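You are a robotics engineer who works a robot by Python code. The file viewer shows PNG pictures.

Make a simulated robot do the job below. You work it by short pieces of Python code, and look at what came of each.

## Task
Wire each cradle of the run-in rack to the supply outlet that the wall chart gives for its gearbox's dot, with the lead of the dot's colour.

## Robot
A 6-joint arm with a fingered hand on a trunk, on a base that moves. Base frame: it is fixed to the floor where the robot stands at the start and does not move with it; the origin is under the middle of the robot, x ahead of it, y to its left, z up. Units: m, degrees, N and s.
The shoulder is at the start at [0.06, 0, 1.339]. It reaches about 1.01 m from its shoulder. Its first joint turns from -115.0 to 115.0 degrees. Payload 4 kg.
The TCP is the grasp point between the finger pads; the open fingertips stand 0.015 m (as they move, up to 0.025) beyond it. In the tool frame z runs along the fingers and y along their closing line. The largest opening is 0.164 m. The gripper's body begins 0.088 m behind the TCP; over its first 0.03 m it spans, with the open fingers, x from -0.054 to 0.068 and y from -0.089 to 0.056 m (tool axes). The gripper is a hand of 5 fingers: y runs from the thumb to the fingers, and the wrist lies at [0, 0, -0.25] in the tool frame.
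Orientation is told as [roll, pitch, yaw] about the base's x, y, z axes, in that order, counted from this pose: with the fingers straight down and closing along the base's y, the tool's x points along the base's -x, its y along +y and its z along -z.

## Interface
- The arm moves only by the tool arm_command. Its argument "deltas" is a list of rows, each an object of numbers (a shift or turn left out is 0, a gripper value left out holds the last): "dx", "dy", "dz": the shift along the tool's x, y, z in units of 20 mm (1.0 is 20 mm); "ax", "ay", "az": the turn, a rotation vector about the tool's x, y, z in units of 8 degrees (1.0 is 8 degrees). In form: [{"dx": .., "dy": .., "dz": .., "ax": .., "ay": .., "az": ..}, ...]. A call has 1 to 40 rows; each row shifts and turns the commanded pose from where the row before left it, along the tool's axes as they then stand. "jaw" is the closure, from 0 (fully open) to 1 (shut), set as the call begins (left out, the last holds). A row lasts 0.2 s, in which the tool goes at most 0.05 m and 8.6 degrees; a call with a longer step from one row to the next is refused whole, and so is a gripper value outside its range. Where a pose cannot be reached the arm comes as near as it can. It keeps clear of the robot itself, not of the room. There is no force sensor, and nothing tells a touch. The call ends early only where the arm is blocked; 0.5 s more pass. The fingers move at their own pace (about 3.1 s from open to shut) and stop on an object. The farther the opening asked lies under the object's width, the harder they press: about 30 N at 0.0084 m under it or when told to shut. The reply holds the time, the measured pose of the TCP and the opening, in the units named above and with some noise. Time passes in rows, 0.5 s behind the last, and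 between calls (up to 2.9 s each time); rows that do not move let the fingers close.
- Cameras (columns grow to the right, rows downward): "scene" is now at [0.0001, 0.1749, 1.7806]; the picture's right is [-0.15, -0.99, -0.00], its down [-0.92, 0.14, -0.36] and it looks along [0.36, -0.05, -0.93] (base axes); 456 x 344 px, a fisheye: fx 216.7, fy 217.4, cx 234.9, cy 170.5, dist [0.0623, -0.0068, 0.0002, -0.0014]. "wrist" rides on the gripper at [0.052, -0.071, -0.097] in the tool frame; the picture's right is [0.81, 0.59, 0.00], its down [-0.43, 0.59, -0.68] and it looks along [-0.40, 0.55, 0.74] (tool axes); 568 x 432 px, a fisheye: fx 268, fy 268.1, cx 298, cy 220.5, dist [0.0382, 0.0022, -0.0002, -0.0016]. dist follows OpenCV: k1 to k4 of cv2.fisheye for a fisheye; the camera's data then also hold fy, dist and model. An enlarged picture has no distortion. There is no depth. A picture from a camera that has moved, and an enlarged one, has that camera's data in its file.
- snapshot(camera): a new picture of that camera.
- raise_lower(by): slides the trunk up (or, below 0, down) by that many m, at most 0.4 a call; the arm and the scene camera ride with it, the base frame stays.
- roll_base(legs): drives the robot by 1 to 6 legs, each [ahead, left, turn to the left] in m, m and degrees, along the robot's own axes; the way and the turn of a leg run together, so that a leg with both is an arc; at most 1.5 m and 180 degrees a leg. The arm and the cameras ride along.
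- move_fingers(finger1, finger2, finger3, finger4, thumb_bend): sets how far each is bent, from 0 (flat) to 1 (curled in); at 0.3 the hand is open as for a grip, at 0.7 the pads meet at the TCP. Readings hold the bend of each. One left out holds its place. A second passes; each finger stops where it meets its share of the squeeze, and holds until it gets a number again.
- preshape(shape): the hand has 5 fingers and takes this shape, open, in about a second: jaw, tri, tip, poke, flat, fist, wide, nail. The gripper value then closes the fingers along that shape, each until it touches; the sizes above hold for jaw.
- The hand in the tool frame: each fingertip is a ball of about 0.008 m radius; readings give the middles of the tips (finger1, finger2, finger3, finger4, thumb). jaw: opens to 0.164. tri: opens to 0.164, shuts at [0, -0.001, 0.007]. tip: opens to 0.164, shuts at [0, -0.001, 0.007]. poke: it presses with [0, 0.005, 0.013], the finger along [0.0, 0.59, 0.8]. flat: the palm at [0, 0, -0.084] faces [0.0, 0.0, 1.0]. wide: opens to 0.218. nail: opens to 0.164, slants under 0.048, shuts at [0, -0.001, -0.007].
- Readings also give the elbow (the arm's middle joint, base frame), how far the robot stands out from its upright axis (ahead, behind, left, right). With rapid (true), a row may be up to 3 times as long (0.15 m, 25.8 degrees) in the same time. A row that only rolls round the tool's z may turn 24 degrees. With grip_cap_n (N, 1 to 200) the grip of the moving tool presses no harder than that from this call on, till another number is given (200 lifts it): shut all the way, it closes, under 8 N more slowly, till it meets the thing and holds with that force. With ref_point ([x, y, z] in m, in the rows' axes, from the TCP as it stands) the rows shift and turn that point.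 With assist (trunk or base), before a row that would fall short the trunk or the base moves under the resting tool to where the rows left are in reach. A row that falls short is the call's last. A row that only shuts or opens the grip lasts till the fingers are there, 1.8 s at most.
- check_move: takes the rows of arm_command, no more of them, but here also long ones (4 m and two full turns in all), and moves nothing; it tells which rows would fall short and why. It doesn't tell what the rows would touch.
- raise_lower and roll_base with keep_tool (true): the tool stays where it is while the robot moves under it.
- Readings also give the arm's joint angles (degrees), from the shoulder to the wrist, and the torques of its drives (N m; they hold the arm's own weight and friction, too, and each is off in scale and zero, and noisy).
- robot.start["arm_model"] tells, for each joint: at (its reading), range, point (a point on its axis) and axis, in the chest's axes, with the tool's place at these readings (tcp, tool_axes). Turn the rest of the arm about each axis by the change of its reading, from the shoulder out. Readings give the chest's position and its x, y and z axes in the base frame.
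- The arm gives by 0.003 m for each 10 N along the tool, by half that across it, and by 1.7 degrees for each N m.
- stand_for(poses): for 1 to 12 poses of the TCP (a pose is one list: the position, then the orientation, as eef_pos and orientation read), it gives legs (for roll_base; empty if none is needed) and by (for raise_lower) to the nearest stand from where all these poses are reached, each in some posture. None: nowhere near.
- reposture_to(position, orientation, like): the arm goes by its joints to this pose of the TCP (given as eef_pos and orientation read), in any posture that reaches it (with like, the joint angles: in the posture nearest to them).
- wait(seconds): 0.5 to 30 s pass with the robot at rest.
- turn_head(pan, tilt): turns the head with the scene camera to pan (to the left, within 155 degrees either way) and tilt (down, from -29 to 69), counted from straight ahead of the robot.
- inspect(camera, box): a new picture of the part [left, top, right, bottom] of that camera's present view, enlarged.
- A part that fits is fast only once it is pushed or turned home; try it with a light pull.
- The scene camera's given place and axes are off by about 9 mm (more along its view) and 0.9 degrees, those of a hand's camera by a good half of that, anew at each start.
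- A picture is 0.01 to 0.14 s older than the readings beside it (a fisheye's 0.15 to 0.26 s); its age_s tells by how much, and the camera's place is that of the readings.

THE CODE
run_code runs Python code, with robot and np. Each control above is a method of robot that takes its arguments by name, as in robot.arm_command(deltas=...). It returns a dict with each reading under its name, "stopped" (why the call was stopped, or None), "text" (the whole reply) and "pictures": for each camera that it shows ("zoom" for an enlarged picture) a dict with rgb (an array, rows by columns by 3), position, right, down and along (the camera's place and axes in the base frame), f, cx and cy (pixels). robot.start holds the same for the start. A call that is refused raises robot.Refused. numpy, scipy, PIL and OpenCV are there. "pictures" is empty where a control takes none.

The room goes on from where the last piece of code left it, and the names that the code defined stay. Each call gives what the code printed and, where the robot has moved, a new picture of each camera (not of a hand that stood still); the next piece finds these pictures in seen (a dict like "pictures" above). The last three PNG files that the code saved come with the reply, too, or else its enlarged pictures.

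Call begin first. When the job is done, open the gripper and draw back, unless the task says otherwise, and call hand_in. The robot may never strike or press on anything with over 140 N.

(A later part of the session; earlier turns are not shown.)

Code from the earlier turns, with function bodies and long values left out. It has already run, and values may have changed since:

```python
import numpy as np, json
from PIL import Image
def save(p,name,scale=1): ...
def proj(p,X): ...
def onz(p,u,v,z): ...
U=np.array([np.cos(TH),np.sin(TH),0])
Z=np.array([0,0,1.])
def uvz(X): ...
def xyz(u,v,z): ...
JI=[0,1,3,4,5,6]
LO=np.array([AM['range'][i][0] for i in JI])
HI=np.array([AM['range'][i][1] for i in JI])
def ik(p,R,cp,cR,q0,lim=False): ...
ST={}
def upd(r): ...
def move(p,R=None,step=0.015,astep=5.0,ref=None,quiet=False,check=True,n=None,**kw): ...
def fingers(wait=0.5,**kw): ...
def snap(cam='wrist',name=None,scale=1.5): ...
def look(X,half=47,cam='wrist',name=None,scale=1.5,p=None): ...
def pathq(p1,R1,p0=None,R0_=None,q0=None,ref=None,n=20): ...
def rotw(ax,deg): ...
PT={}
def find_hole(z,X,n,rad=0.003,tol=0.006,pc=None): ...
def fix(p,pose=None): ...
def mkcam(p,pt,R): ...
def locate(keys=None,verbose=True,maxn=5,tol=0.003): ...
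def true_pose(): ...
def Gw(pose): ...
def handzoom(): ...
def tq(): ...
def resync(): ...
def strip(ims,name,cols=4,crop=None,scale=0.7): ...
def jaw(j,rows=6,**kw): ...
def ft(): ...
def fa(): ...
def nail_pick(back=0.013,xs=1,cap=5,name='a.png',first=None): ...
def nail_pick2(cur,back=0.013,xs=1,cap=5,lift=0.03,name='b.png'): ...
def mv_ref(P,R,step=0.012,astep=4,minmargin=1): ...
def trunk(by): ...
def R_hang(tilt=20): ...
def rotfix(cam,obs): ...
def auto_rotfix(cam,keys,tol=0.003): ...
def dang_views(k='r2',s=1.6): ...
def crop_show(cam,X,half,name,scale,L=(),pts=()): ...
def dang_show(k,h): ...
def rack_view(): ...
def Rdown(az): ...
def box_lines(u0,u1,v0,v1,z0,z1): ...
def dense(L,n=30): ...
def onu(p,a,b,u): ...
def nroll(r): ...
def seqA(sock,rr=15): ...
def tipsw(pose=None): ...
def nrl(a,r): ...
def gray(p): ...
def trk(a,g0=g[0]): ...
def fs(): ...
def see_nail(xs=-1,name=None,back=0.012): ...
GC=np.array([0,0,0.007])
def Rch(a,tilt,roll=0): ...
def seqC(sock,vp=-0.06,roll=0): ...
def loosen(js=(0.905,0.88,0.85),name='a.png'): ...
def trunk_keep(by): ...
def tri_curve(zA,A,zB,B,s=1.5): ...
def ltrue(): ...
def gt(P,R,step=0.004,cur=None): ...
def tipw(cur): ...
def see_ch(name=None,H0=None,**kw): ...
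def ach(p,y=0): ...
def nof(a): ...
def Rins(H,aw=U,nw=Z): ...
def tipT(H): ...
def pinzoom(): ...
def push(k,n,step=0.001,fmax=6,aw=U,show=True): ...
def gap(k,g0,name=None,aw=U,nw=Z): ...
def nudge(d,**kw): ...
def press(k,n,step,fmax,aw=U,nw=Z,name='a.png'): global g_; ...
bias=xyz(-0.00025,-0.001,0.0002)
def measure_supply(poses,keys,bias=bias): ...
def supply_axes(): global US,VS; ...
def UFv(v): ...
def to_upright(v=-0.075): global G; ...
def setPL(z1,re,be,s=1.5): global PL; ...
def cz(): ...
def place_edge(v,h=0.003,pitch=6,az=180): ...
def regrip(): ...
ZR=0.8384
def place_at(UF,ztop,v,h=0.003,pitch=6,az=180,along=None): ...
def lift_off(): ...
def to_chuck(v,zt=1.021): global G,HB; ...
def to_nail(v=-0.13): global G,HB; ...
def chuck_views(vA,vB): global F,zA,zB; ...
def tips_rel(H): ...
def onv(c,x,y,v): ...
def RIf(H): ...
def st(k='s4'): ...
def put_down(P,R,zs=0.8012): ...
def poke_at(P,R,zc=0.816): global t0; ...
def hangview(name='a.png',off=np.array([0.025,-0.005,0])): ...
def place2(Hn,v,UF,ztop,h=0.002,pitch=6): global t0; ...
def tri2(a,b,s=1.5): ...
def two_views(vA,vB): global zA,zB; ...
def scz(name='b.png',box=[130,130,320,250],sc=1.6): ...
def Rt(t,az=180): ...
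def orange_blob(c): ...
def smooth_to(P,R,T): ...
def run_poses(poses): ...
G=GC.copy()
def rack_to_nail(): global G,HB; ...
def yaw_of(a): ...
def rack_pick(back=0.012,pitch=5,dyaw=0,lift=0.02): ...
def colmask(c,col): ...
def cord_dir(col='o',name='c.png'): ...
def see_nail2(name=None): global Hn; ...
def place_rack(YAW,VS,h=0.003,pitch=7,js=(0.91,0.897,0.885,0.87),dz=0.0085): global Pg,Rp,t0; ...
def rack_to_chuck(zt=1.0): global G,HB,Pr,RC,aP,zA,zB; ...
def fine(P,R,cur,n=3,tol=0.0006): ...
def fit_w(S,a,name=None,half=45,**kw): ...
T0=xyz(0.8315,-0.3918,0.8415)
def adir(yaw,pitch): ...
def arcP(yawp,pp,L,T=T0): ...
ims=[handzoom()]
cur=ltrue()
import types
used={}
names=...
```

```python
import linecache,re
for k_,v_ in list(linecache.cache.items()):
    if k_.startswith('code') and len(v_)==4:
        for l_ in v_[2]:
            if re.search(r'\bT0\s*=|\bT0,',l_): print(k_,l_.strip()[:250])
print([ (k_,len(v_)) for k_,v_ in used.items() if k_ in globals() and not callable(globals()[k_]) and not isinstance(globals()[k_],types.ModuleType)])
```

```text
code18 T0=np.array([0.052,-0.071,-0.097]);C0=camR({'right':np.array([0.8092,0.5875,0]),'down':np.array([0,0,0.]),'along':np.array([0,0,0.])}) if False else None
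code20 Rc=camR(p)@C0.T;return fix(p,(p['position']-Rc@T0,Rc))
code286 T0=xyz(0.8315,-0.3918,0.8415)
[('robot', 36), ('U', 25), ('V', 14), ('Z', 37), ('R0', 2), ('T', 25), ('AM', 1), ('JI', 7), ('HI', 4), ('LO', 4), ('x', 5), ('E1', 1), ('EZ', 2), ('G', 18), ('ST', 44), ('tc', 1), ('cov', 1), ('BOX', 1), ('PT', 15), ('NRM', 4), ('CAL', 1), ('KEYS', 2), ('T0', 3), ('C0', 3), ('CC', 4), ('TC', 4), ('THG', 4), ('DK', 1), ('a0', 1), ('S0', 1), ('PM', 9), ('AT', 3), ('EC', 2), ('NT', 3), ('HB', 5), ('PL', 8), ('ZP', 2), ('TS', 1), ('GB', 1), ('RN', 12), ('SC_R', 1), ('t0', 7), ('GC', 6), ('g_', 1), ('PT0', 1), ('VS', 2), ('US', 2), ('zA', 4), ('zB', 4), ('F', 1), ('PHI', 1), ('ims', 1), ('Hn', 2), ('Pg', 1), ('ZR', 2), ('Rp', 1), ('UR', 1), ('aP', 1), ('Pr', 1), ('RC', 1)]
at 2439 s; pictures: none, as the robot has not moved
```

```python
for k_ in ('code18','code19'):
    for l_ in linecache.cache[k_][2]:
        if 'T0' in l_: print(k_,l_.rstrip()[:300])
T0=np.array([0.052,-0.071,-0.097])
upd(robot.wait(seconds=0.5))
pw=snap('wrist','a.png')
print('cam in tool',ST['R'].T@(pw['position']-ST['p']))
print(true_pose()[0],ST['p'])
CONST={k_:np.array(globals()[k_]).copy() for k_ in ('U','V','Z','T0','C0','CC','TC','TS','RN','GC','GP','US','ZR','UR','HI','LO','JI')}
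def guard():
    for k_,v_ in CONST.items():
        if np.shape(globals()[k_])!=v_.shape or not np.allclose(globals()[k_],v_): raise RuntimeError('constant changed: '+k_)
def goto_true(p_t,R_t,cur=None,step=0.005,settle=0.5,**kw):
    """command so that the estimated true pose goes to (p_t,R_t)"""
    guard();pt,R=true_pose() if cur is None else cur
    if np.linalg.norm(pt-ST['p'])>0.008 or np.linalg.norm(pt-ST['cp_'])>0.015: raise RuntimeError('pose estimate is off')
    if np.linalg.norm(p_t-pt)>45*step: raise RuntimeError('long way for a fine move')
    dR=R_t@R.T;move(ST['cp_']+(p_t-pt),dR@ST['cR_'],step=step,**kw)
    if settle: upd(robot.wait(seconds=settle))
print(ST['r']['text'])
ps=snap('scene');save(robot.inspect(camera='scene',box=[215,70,395,230])['pictures']['zoom'],'b.png',1.8)
print(uvz(ST['p']),[uvz(ST['R'][:,i]) for i in range(3)])
print([uvz(ST['p']+ST['R']@np.array(f_)) for f_ in ST['r']['fingertips']])
```

```text
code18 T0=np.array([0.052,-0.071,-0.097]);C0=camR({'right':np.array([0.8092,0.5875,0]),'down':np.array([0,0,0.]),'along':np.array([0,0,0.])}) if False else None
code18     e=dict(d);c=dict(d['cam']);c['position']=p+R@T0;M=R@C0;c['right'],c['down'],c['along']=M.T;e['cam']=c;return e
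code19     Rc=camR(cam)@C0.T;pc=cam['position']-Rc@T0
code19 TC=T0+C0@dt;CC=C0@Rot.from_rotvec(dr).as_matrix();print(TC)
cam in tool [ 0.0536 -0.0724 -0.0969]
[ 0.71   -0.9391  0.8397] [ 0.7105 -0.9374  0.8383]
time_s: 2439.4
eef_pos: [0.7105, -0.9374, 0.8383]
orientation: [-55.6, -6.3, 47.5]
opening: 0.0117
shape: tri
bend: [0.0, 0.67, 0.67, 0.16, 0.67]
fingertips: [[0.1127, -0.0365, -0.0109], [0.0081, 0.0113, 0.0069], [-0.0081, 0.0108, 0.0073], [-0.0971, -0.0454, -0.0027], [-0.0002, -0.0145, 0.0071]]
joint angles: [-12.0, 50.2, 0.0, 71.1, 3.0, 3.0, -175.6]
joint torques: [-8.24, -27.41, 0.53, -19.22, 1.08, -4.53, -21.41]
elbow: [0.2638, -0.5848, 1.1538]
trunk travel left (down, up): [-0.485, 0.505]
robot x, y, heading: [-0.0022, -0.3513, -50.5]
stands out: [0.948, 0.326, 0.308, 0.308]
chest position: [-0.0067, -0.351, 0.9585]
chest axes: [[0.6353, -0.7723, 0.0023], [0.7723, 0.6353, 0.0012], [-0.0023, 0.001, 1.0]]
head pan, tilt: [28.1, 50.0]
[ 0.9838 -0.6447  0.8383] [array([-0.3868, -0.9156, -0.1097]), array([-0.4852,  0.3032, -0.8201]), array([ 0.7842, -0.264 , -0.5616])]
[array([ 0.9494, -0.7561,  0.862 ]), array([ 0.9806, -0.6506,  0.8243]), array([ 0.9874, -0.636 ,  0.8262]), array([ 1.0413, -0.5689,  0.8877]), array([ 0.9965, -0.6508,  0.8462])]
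at 2440 s; pictures: scene, wrist, a.png, b.png
```

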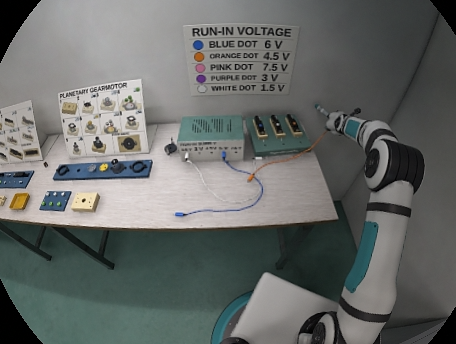

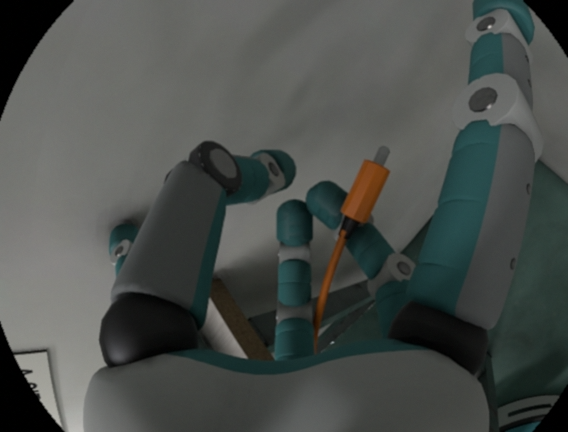

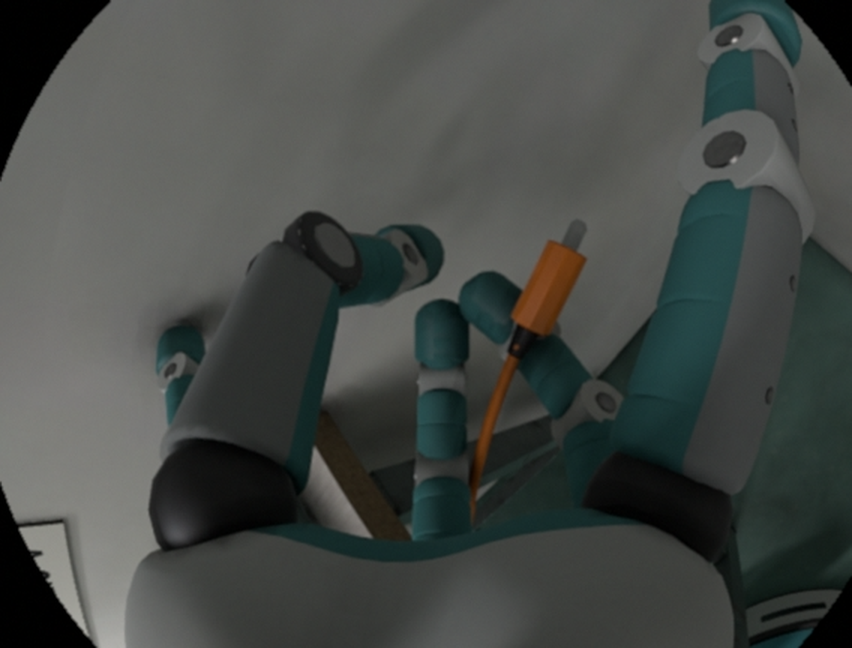

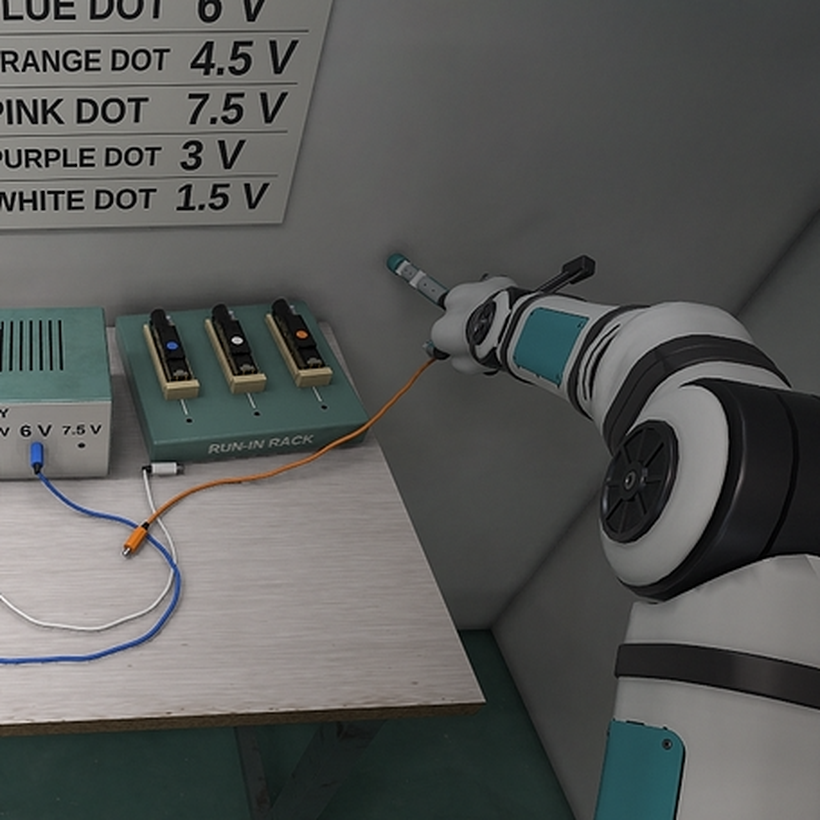

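```python
G=GC.copy();resync()
P_now=ST['cp_']+ST['cR_']@G
q_=ST['q'].copy();p_,R_=ST['cp_'],ST['cR_']
legs_=[(xyz(0.955,-0.632,0.845),Rch(rotw(Z,-22)@U,41,0)),(xyz(0.90,-0.60,0.855),Rch(rotw(Z,-28)@U,44)),(xyz(0.82,-0.54,0.865),Rch(rotw(Z,-28)@U,47)),(xyz(0.72,-0.45,0.865),Rch(rotw(Z,-25)@U,50))]
for P_,Rn_ in legs_:
    c_=pathq(P_-Rn_@G,Rn_,p0=p_,R0_=R_,q0=q_,ref=G);print(c_);q_=c_['q'];p_,R_=P_-Rn_@G,Rn_
```

```text
{'q': array([ -13.169 ,   44.4053,    0.    ,   76.0933,  -16.5882,   11.1793, -160.9471]), 'margin': np.float64(-4.414586310696279), 'j6': np.float64(4.2755395247016805), 'jump': np.float64(2.307598723493096)}
{'q': array([ -16.2815,   35.2442,    0.    ,   88.5459,  -41.015 ,   14.6237, -130.5721]), 'margin': np.float64(12.992597442609906), 'j6': np.float64(11.232326173764477), 'jump': np.float64(1.9100692476502843)}
{'q': array([ -20.2701,   22.1619,    0.    ,  106.0088,  -49.1949,   15.5372, -119.0124]), 'margin': np.float64(40.161867209933455), 'j6': np.float64(14.572423949040704), 'jump': np.float64(0.9618931146957834)}
{'q': array([ -28.5297,    7.1138,    0.    ,  125.1819,  -55.4451,   17.3999, -108.1359]), 'margin': np.float64(21.818089141306274), 'j6': np.float64(15.522000250428736), 'jump': np.float64(1.0637995941733607)}
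at 2441 s; pictures: none, as the robot has not moved
```

```python
ims=[]
for P_,Rn_ in legs_[:2]:
    move(P_-Rn_@G,Rn_,step=0.004,astep=1.5,ref=G);ims.append(snap());print(ST['r']['joint torques'],ST['r']['bend'])
strip(ims,'a.png',cols=2,scale=1.2)
save(robot.inspect(camera='scene',box=[215,70,395,230])['pictures']['zoom'],'b.png',1.5)
```

```text
G [ 0.9732 -0.6231  0.8442] err mm [18.5  8.9 -0.5] deg [-1.96  6.07  3.24] q [ -14.7   46.8    0.    69.7  -17.5   18.6 -165.5]
time_s: 2444.2
eef_pos: [0.7041, -0.91, 0.8491]
orientation: [-45.6, 5.4, 51.8]
opening: 0.0117
shape: tri
bend: [0.0, 0.67, 0.67, 0.0, 0.67]
fingertips: [[0.1127, -0.0365, -0.0109], [0.0081, 0.0113, 0.0069], [-0.0081, 0.0108, 0.0073], [-0.1123, -0.0372, -0.0106], [-0.0002, -0.0145, 0.0071]]
joint angles: [-14.7, 46.8, 0.0, 69.7, -17.5, 18.6, -165.5]
joint torques: [1.07, -27.49, 0.37, -10.31, -0.13, -1.24, -0.09]
elbow: [0.2643, -0.5633, 1.1703]
joints allow a turn about the tool's z of: [340.0, 0.0]
trunk travel left (down, up): [-0.485, 0.505]
robot x, y, heading: [-0.0021, -0.3513, -50.4]
stands out: [0.934, 0.326, 0.32, 0.308]
chest position: [-0.0019, -0.3528, 0.9578]
chest axes: [[0.6358, -0.7719, -0.0022], [0.7719, 0.6358, -0.0015], [0.0025, -0.0007, 1.0]]
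head pan, tilt: [28.1, 50.0]
Traceback (most recent call last):
  File "code292", line 3, in <module>
    move(P_-Rn_@G,Rn_,step=0.004,astep=1.5,ref=G);ims.append(snap());print(ST['r']['joint torques'],ST['r']['bend'])
    ~~~~^^^^^^^^^^^^^^^^^^^^^^^^^^^^^^^^^^^^^^^^^
  File "code12", line 25, in move
    if np.linalg.norm(e)>8 or np.linalg.norm(ea)>3: print(r['text']);raise RuntimeError('fell short')
                                                                     ^^^^^^^^^^^^^^^^^^^^^^^^^^^^^^^^
RuntimeError: fell short
at 2444 s; pictures: scene, wrist
```

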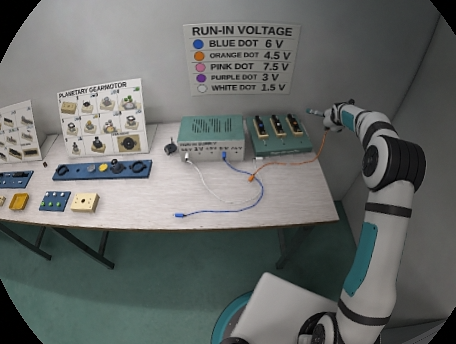

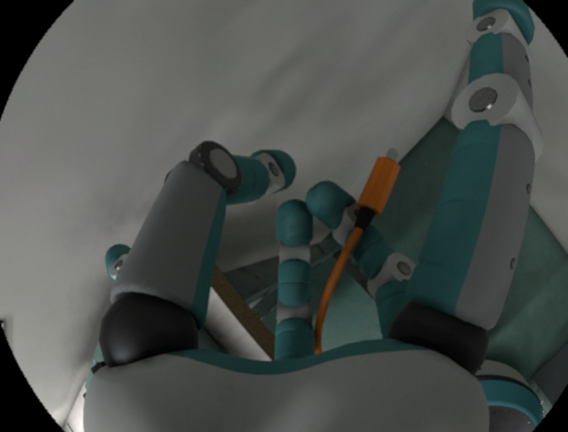

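```python
upd(robot.wait(seconds=1.0));print(uvz(ST['p']+ST['R']@G),ST['q']);resync()
ims=[]
for P_,Rn_ in legs_[1:]:
    move(P_-Rn_@G,Rn_,step=0.006,astep=1.5,ref=G);ims.append(snap());print(ST['r']['joint torques'],ST['r']['bend'])
strip(ims,'a.png',cols=3,scale=1.0)
save(robot.inspect(camera='scene',box=[190,90,350,230])['pictures']['zoom'],'b.png',1.5)
```

```text
[ 0.9732 -0.6231  0.8441] [ -14.7   46.8    0.    69.7  -17.5   18.6 -165.6]
G [ 0.9018 -0.6001  0.8535] err mm [ 1.7 -0.1 -1.5] deg [ 0.28 -0.15  0.2 ] q [ -16.1   34.4    0.    89.4  -40.4   14.2 -131.2]
[0.65, -23.52, 0.49, -10.13, -0.29, -0.88, -0.01] [0.0, 0.67, 0.67, 0.0, 0.67]
G [ 0.8201 -0.5382  0.8638] err mm [ 0.1  1.8 -1.2] deg [ 0.14 -0.15  0.2 ] q [ -20.1   21.2    0.   106.9  -48.7   15.1 -119.5]
[1.06, -19.24, 0.33, -9.78, -0.17, -0.68, -0.11] [0.0, 0.67, 0.67, 0.0, 0.67]
G [ 0.7204 -0.4504  0.8651] err mm [ 0.3 -0.4  0.1] deg [ 0.   -0.14  0.2 ] q [ -28.4    6.     0.   126.   -55.5   17.2 -108.1]
[1.17, -13.8, 0.47, -9.05, -0.18, -0.48, -0.11] [0.0, 0.67, 0.67, 0.0, 0.67]
at 2457 s; pictures: scene, wrist, a.png, b.png
```

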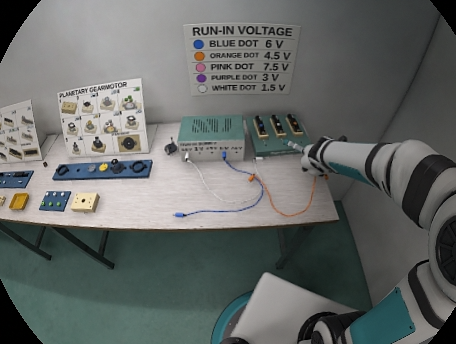

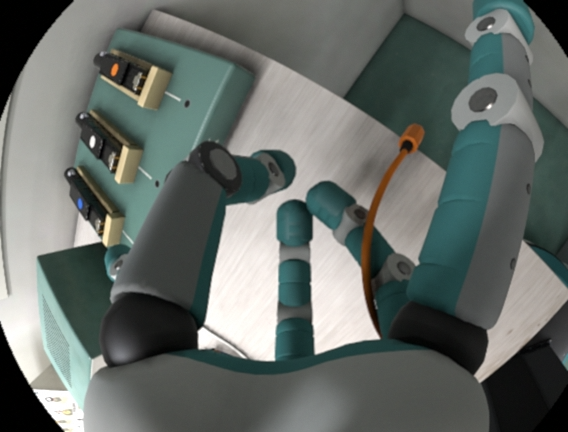

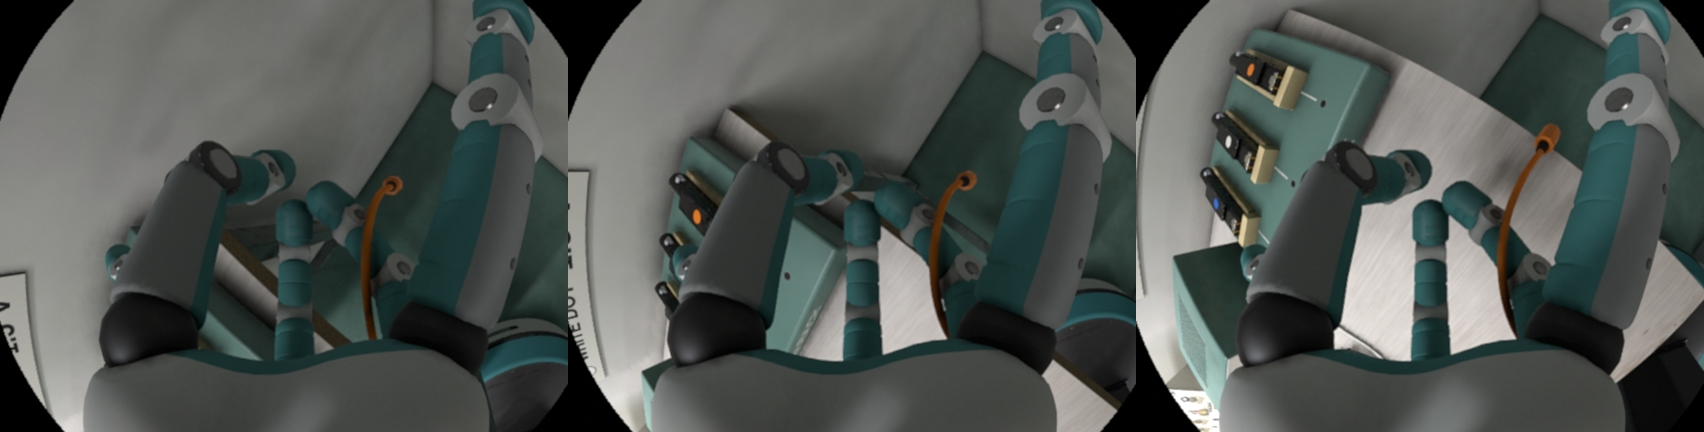

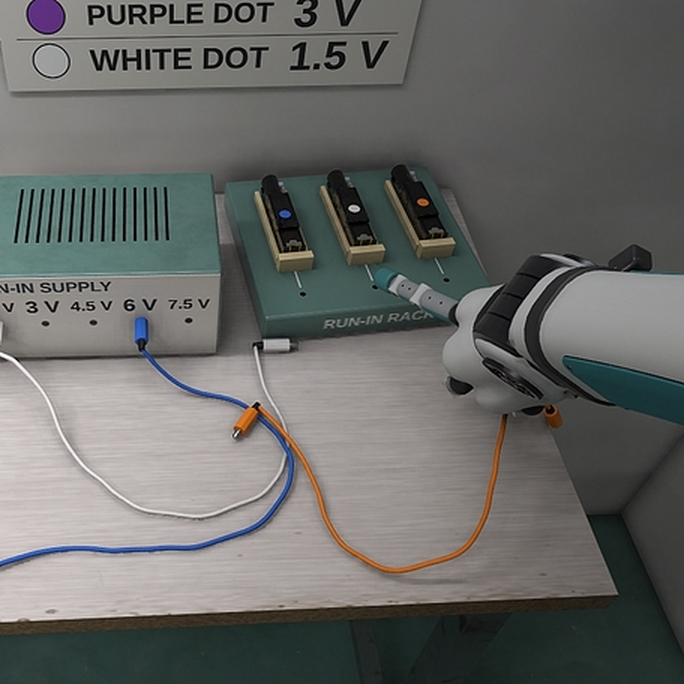

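```python
mv_ref(xyz(0.735,-0.43,0.885),Rch(rotw(Z,-22)@U,52),step=0.005,astep=2)
mv_ref(xyz(0.755,-0.365,0.888),Rch(rotw(Z,-20)@U,55),step=0.005,astep=2)
upd(robot.wait(seconds=0.8))
pc=locate()
z_=mkcam(look(PT['r3']+0.01*U,80,p=pc),*pc['tool'])
from PIL import ImageDraw
im_=Image.fromarray(np.asarray(z_['rgb']).astype(np.uint8)).resize((852,852),Image.LANCZOS);d_=ImageDraw.Draw(im_)
pf_=fix(snap());zf_=mkcam(z_,*pf_['tool'])
for k_ in ('r1','r2','r3'):
    c_=(np.array(proj(zf_,PT[k_]))+.5)*1.5;d_.ellipse([c_[0]-2,c_[1]-2,c_[0]+2,c_[1]+2],fill=(255,0,0))
im_.save('a.png')
save(robot.inspect(camera='scene',box=[190,90,350,230])['pictures']['zoom'],'b.png',1.5)
```

```text
G [ 0.7342 -0.4303  0.8859] err mm [-0.8 -0.3  0.9] deg [ 0.17 -0.42 -0.  ] q [ -29.8    6.     0.   121.6  -38.7   20.2 -126.2]
G [ 0.7541 -0.3657  0.8887] err mm [-0.9 -0.7  0.7] deg [-0.29  0.11 -0.1 ] q [ -37.1    9.5    0.   115.4  -34.1   27.  -127. ]
locate [] corr mm [0. 0. 0.] deg [0. 0. 0.] res None
at 2463 s; pictures: scene, wrist, a.png, b.png
```

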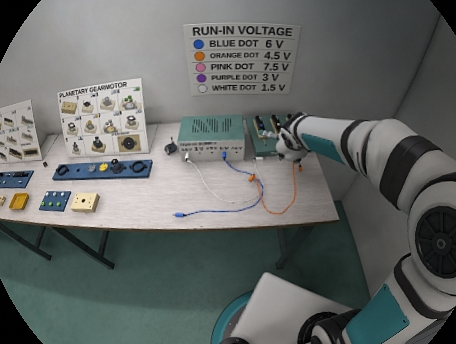

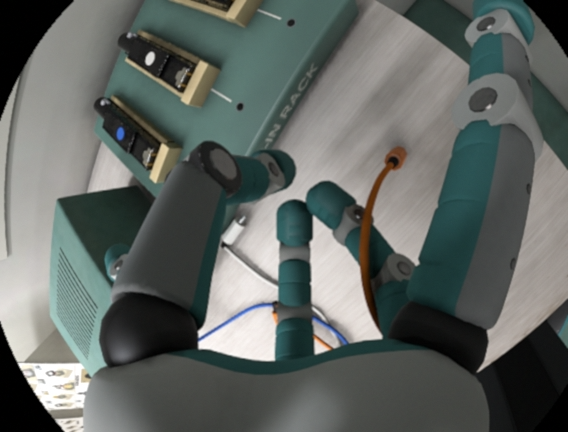

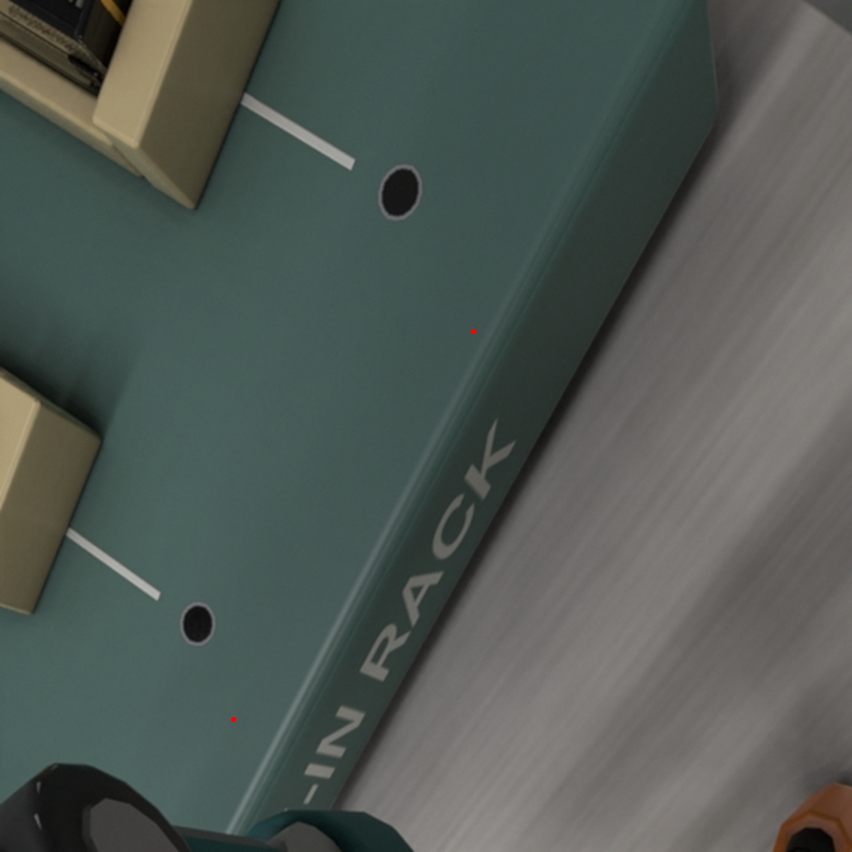

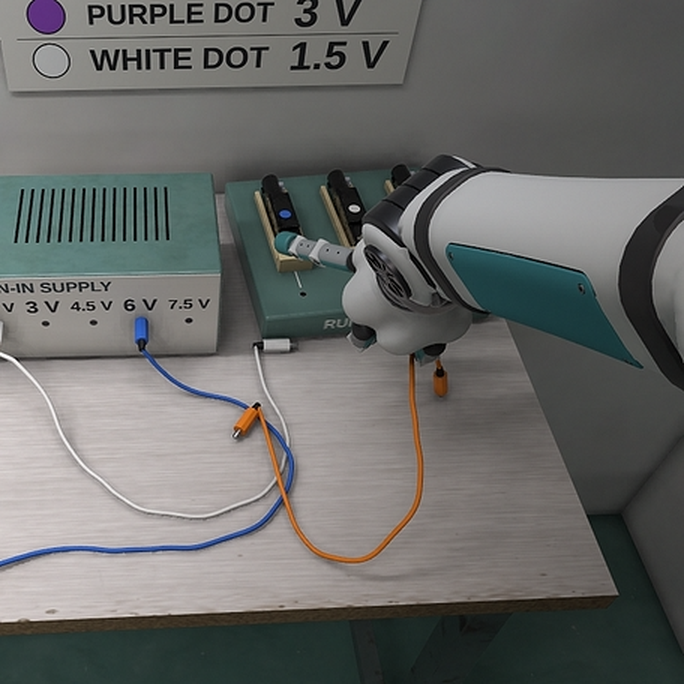

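```python
ims=[]
mv_ref(xyz(0.755,-0.365,0.872),Rch(rotw(Z,-25)@U,68),step=0.005,astep=2);ims.append(snap())
mv_ref(xyz(0.755,-0.365,0.845),Rch(rotw(Z,-30)@U,75),step=0.005,astep=2);ims.append(snap())
jaw(0.75,8,grip_cap_n=200);ims.append(snap())
strip(ims,'a.png',cols=3,scale=1.0)
save(robot.inspect(camera='scene',box=[190,90,350,230])['pictures']['zoom'],'b.png',1.5)
```

```text
G [ 0.7549 -0.3661  0.8724] err mm [-0.1 -1.1  0.4] deg [ 0.07 -0.07 -0.  ] q [ -35.1   15.8    0.   105.1  -16.    40.5 -140.3]
G [ 0.7544 -0.3665  0.8451] err mm [-0.6 -1.5  0.1] deg [-0.  -0.   0.3] q [ -34.2   21.4    0.   100.   -11.2   46.5 -140.2]
at 2469 s; pictures: scene, wrist, a.png, b.png
```

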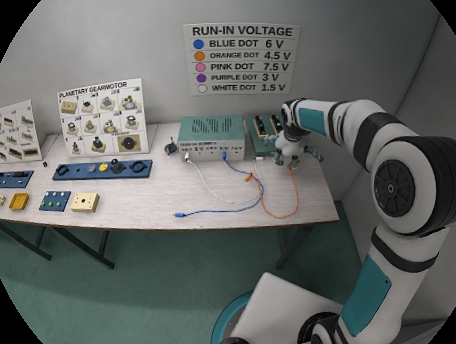

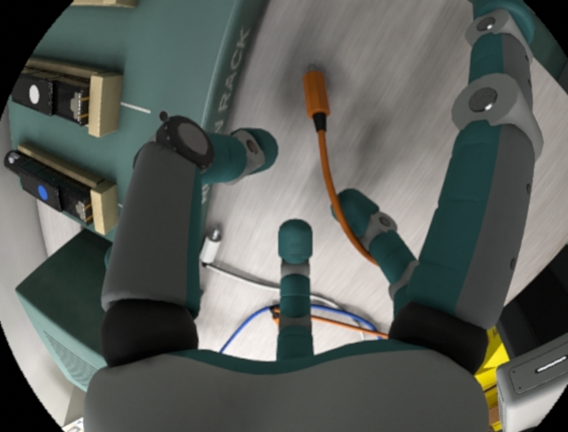

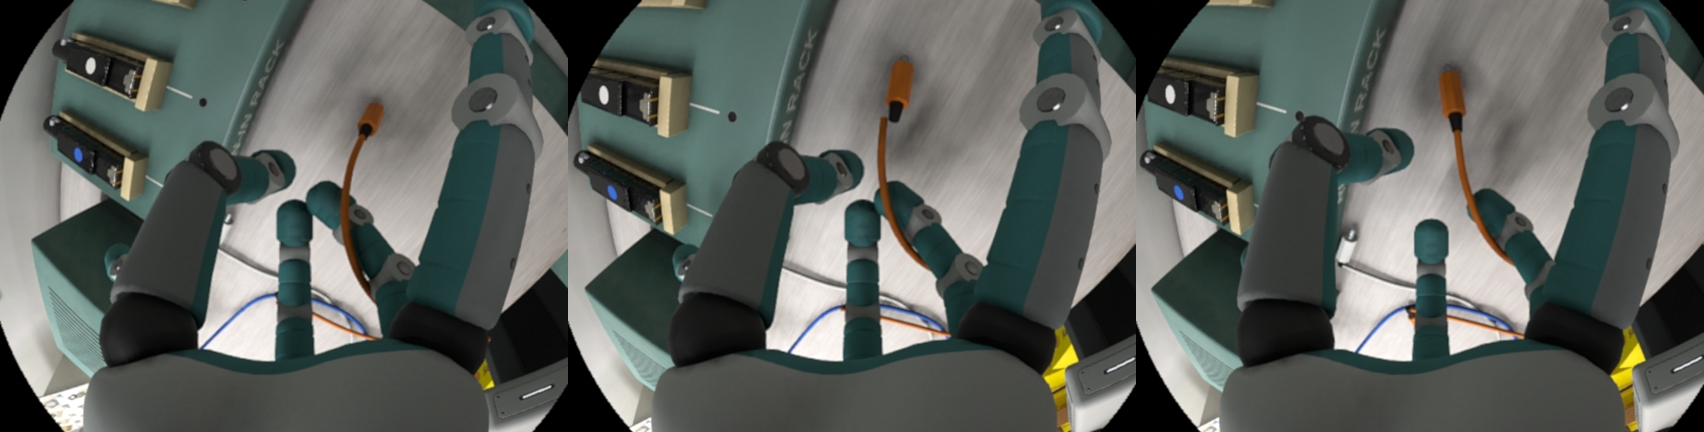

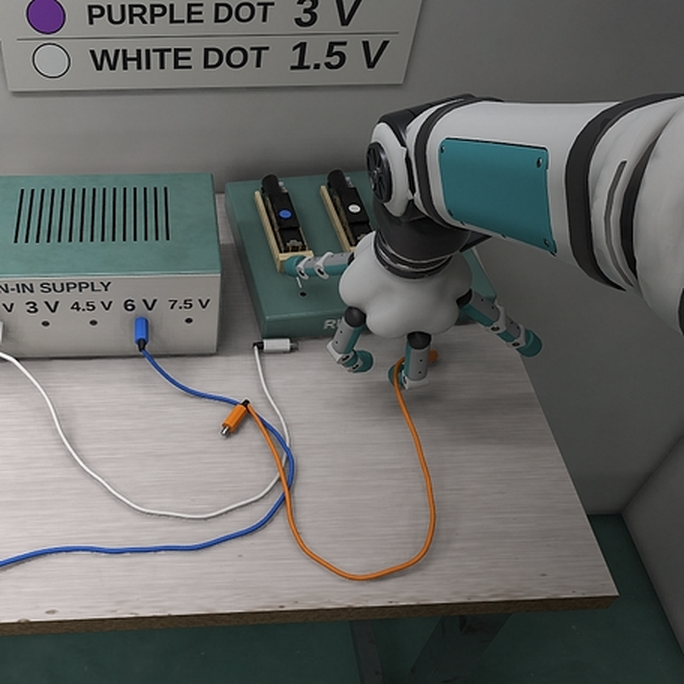

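```python
ims=[]
jaw(0.55,8);ims.append(snap())
mv_ref(xyz(0.745,-0.372,0.858),Rch(rotw(Z,-30)@U,88),step=0.004,astep=2);ims.append(snap())
mv_ref(xyz(0.735,-0.38,0.90),Rch(rotw(Z,-30)@U,88),step=0.005,astep=2);ims.append(snap())
strip(ims,'a.png',cols=3,scale=1.0)
save(robot.inspect(camera='scene',box=[190,90,350,230])['pictures']['zoom'],'b.png',1.5)
```

```text
G [ 0.7448 -0.3735  0.858 ] err mm [-0.2 -1.5  0. ] deg [0.08 0.06 0.2 ] q [ -30.3   25.8    0.    90.1   -0.9   62.3 -150.5]
G [ 0.7342 -0.381   0.9006] err mm [-0.8 -1.   0.6] deg [0.08 0.06 0.2 ] q [ -29.5   22.     0.    89.4   -0.9   66.8 -151.5]
at 2476 s; pictures: scene, wrist, a.png, b.png
```

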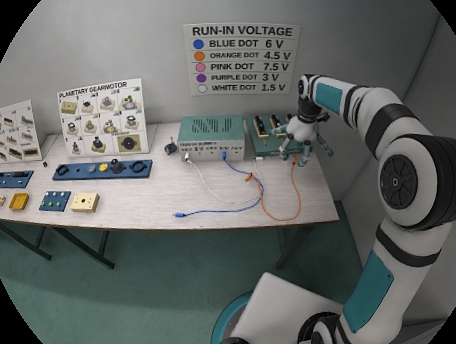

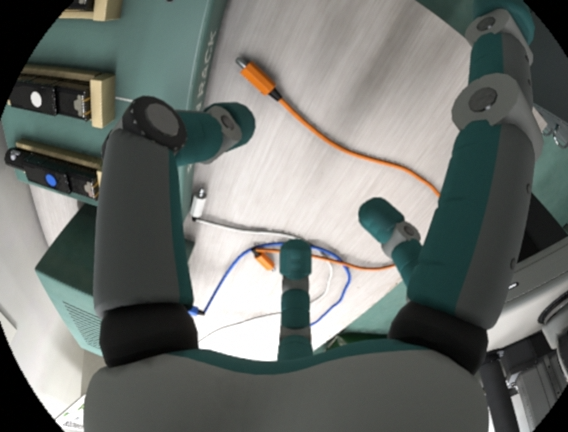

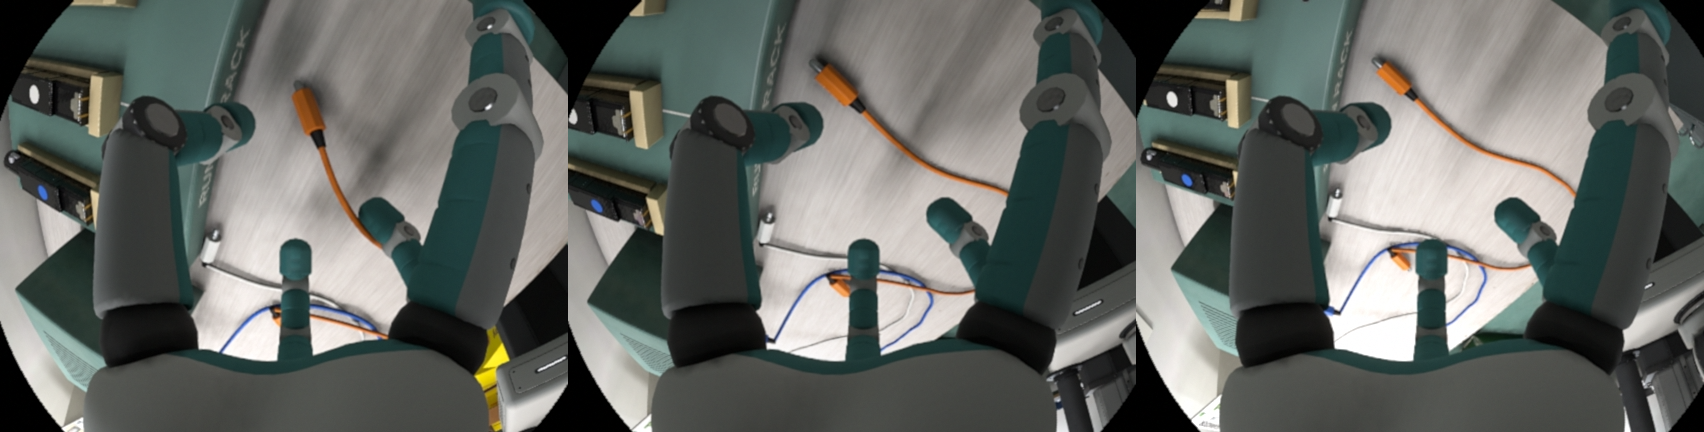

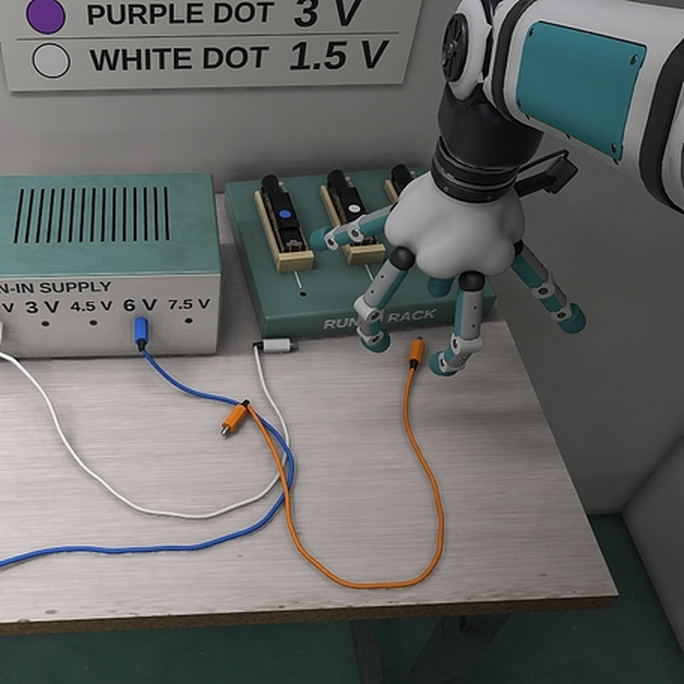

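```python
trunk_keep(0.08)
mv_ref(xyz(0.70,-0.33,0.97),Rch(rotw(Z,-30)@U,70),step=0.012,astep=3)
ims=[]
upd(robot.preshape(shape='nail'));jaw(0.85,14,grip_cap_n=200);print('nail .85',fa(),ST['r']['bend']);ims.append(snap())
for b_ in (0.3,0.5,0.7,0.85,1.0):
    upd(robot.move_fingers(finger4=b_));print(b_,fa(),ST['r']['bend'],ST['r']['opening']);ims.append(snap())
strip(ims,'a.png',cols=3,scale=1.0)
save(robot.inspect(camera='scene',box=[230,80,350,190])['pictures']['zoom'],'b.png',1.5)
```

```text
trunk 1.036 [array([-1.3, -0.4,  0.4]), array([0. , 0.1, 0.2])] [ -29.5   26.6    0.    94.5   -1.    57.1 -151.3] [ 0.3581 -0.3676  1.3329]
G [ 0.6998 -0.331   0.9722] err mm [-0.3 -1.   2.2] deg [-0.09 -0.21  0.1 ] q [ -40.3    8.4    0.   111.1  -17.5   45.9 -130.1]
nail .85 [[113, -36, -11], [12, 16, -7], [-12, 15, -8], [-111, -36, -9], [0, -19, -7]] [0.0, 0.7, 0.7, 0.0, 0.58]
0.3 [[113, -36, -11], [12, 16, -7], [-12, 15, -8], [-89, -29, 5], [0, -19, -7]] [0.0, 0.7, 0.7, 0.26, 0.58] 0.0993
0.5 [[113, -36, -11], [12, 16, -7], [-12, 15, -8], [-54, -18, 10], [0, -19, -7]] [0.0, 0.7, 0.7, 0.45, 0.58] 0.0993
0.7 [[113, -36, -11], [12, 16, -7], [-12, 15, -8], [-26, -8, 11], [0, -19, -7]] [0.0, 0.7, 0.7, 0.59, 0.58] 0.0993
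0.85 [[113, -36, -11], [12, 18, -7], [-12, 15, -8], [13, 4, -15], [0, -19, -7]] [0.0, 0.7, 0.7, 0.84, 0.56] 0.0993
1.0 [[113, -36, -11], [12, 18, -7], [-12, 15, -8], [20, 7, -44], [0, -19, -7]] [0.0, 0.7, 0.7, 0.99, 0.57] 0.0993
at 2492 s; pictures: scene, wrist, a.png, b.png
```

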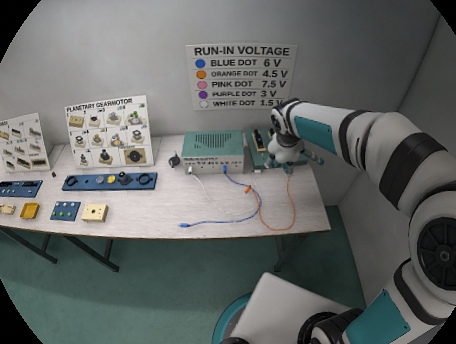

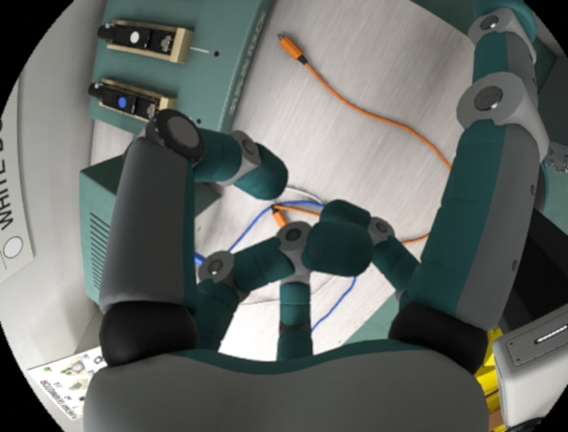

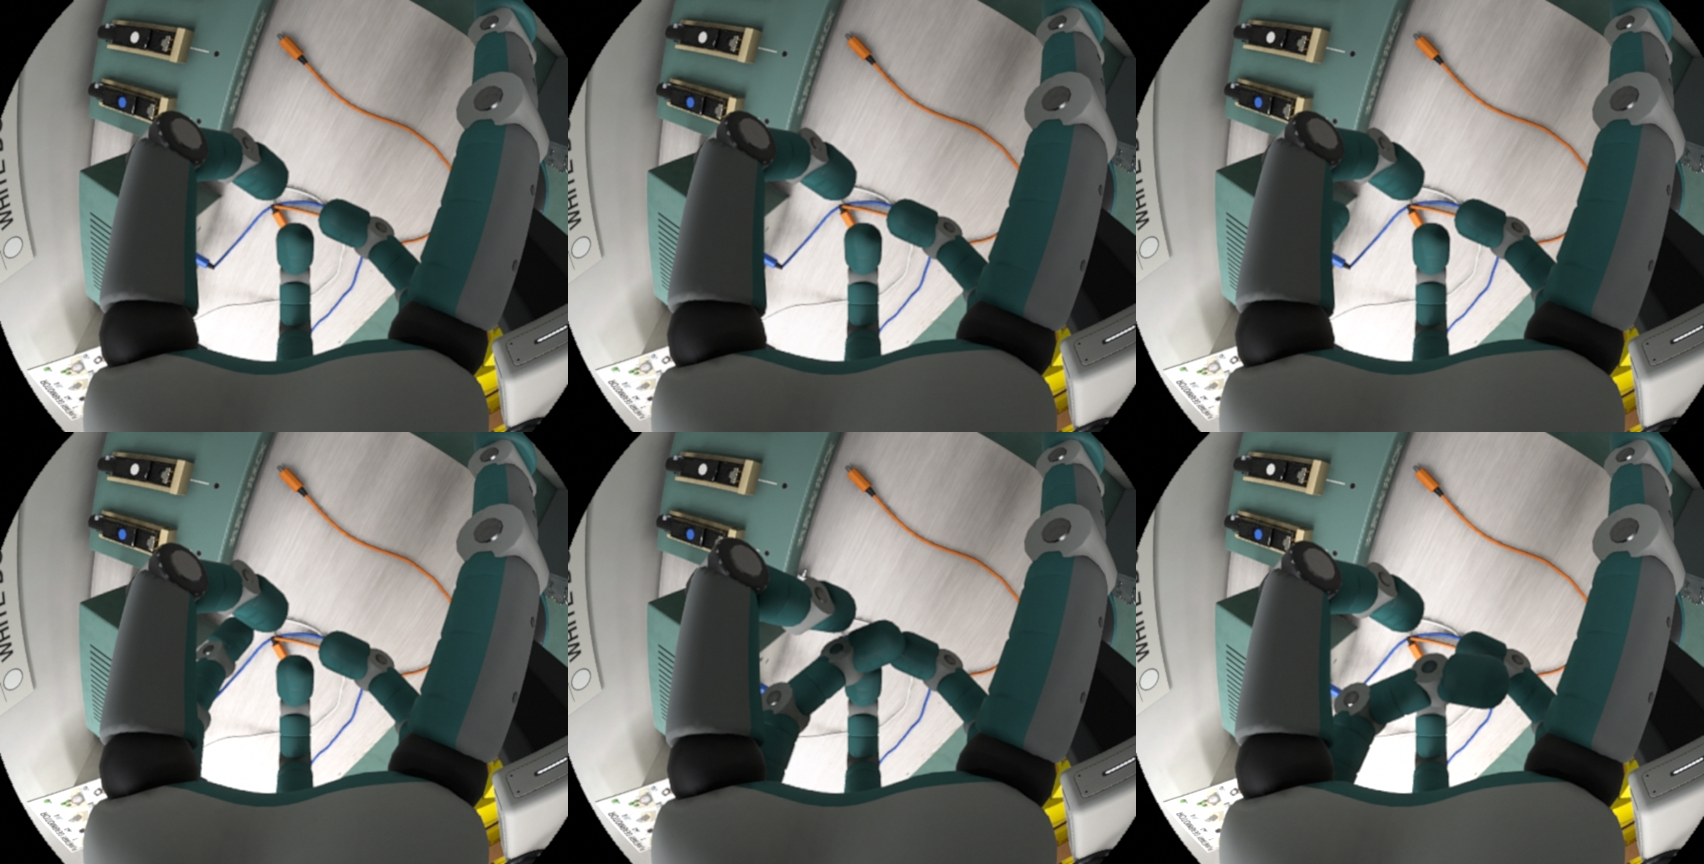

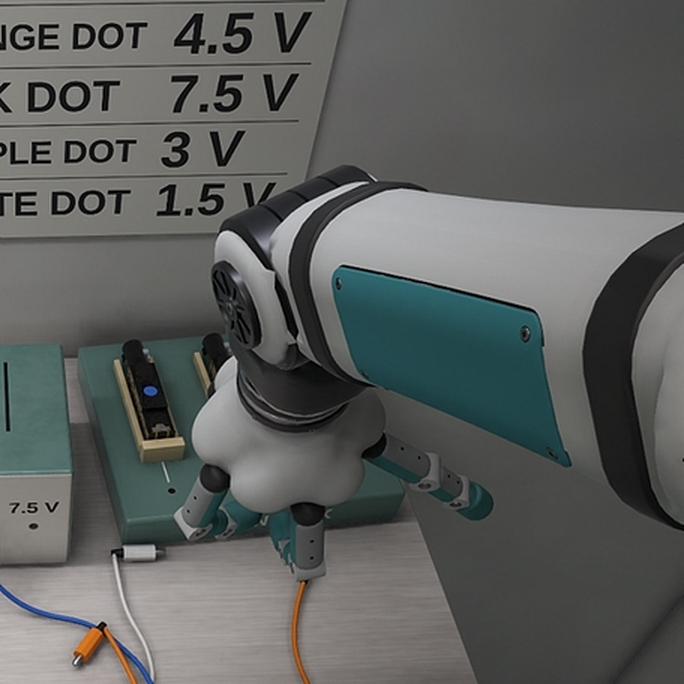

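```python
import itertools
print(bias)
fingers(finger4=0.0,wait=3.5);upd(robot.preshape(shape='tri'));jaw(0.3,10,grip_cap_n=200);G=GC.copy()
PT_old={k_:PT[k_].copy() for k_ in PT}
guess={'r1':xyz(0.835,-0.298,ZR),'r2':xyz(0.839,-0.373,ZR),'r3':xyz(0.843,-0.447,ZR)}
def rack_obs(guess,tol=0.009,name=None):
    pc=locate(keys=['s2','s3','s5']);out={}
    for k in guess:
        c=proj(pc,guess[k])
        if not(25<c[0]<543 and 25<c[1]<330): continue
        z=mkcam(look(guess[k],32,p=pc),*pc['tool']);f=find_hole(z,guess[k],Z,rad=0.0032,tol=tol)
        if f is not None: out[k]=onz(z,f[0][0],f[0][1],ZR)
    print({k:(uvz(x)*1000).round(1)[:2].tolist() for k,x in out.items()})
    if name: save(pc,name,1.5)
    return out
OB=[]
for i_,(P_,Rn_) in enumerate([(xyz(0.72,-0.27,0.95),Rch(rotw(Z,-25)@U,42)),(xyz(0.75,-0.33,0.93),Rch(rotw(Z,-25)@U,50)),(xyz(0.73,-0.20,0.95),Rch(rotw(Z,-15)@U,40))]):
    mv_ref(P_,Rn_,step=0.012,astep=3);upd(robot.wait(seconds=0.6));OB.append(rack_obs(guess,name='abc'[i_]+'.png'))
```

```text
[-0.0006 -0.0009  0.0002]
G [ 0.7196 -0.2722  0.9509] err mm [-0.4 -2.2  0.9] deg [ 0.21 -0.07 -0.1 ] q [-55.3   9.8   0.  124.1 -75.4  35.5 -69.5]
locate ['s3', 's5'] corr mm [-1.04  0.32 -0.22] deg [0.012 0.013 0.014] res 0.3
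{'r1': [832.3, -296.2], 'r2': [839.7, -370.7]}
G [ 0.751  -0.3299  0.9314] err mm [1.  0.1 1.3] deg [ 0.   -0.28 -0.2 ] q [-44.1  13.3   0.  118.8 -60.6  27.2 -91.1]
locate ['s5'] corr mm [-0.38 -0.53 -0.62] deg [-0.014  0.013  0.005] res 0.2
{'r1': [832.0, -295.9], 'r2': [839.5, -370.2], 'r3': [846.8, -444.4]}
G [ 0.7303 -0.2021  0.95  ] err mm [ 0.3 -2.1  0. ] deg [ 0.03 -0.14 -0.2 ] q [-60.5  12.3   0.  122.3 -82.4  32.9 -66.5]
locate ['s2', 's3', 's5'] corr mm [-0.38 -0.46 -0.23] deg [-0.022  0.015  0.057] res 1.2
{'r1': [832.1, -296.2]}
at 2511 s; pictures: scene, wrist, a.png, b.png, c.png
```

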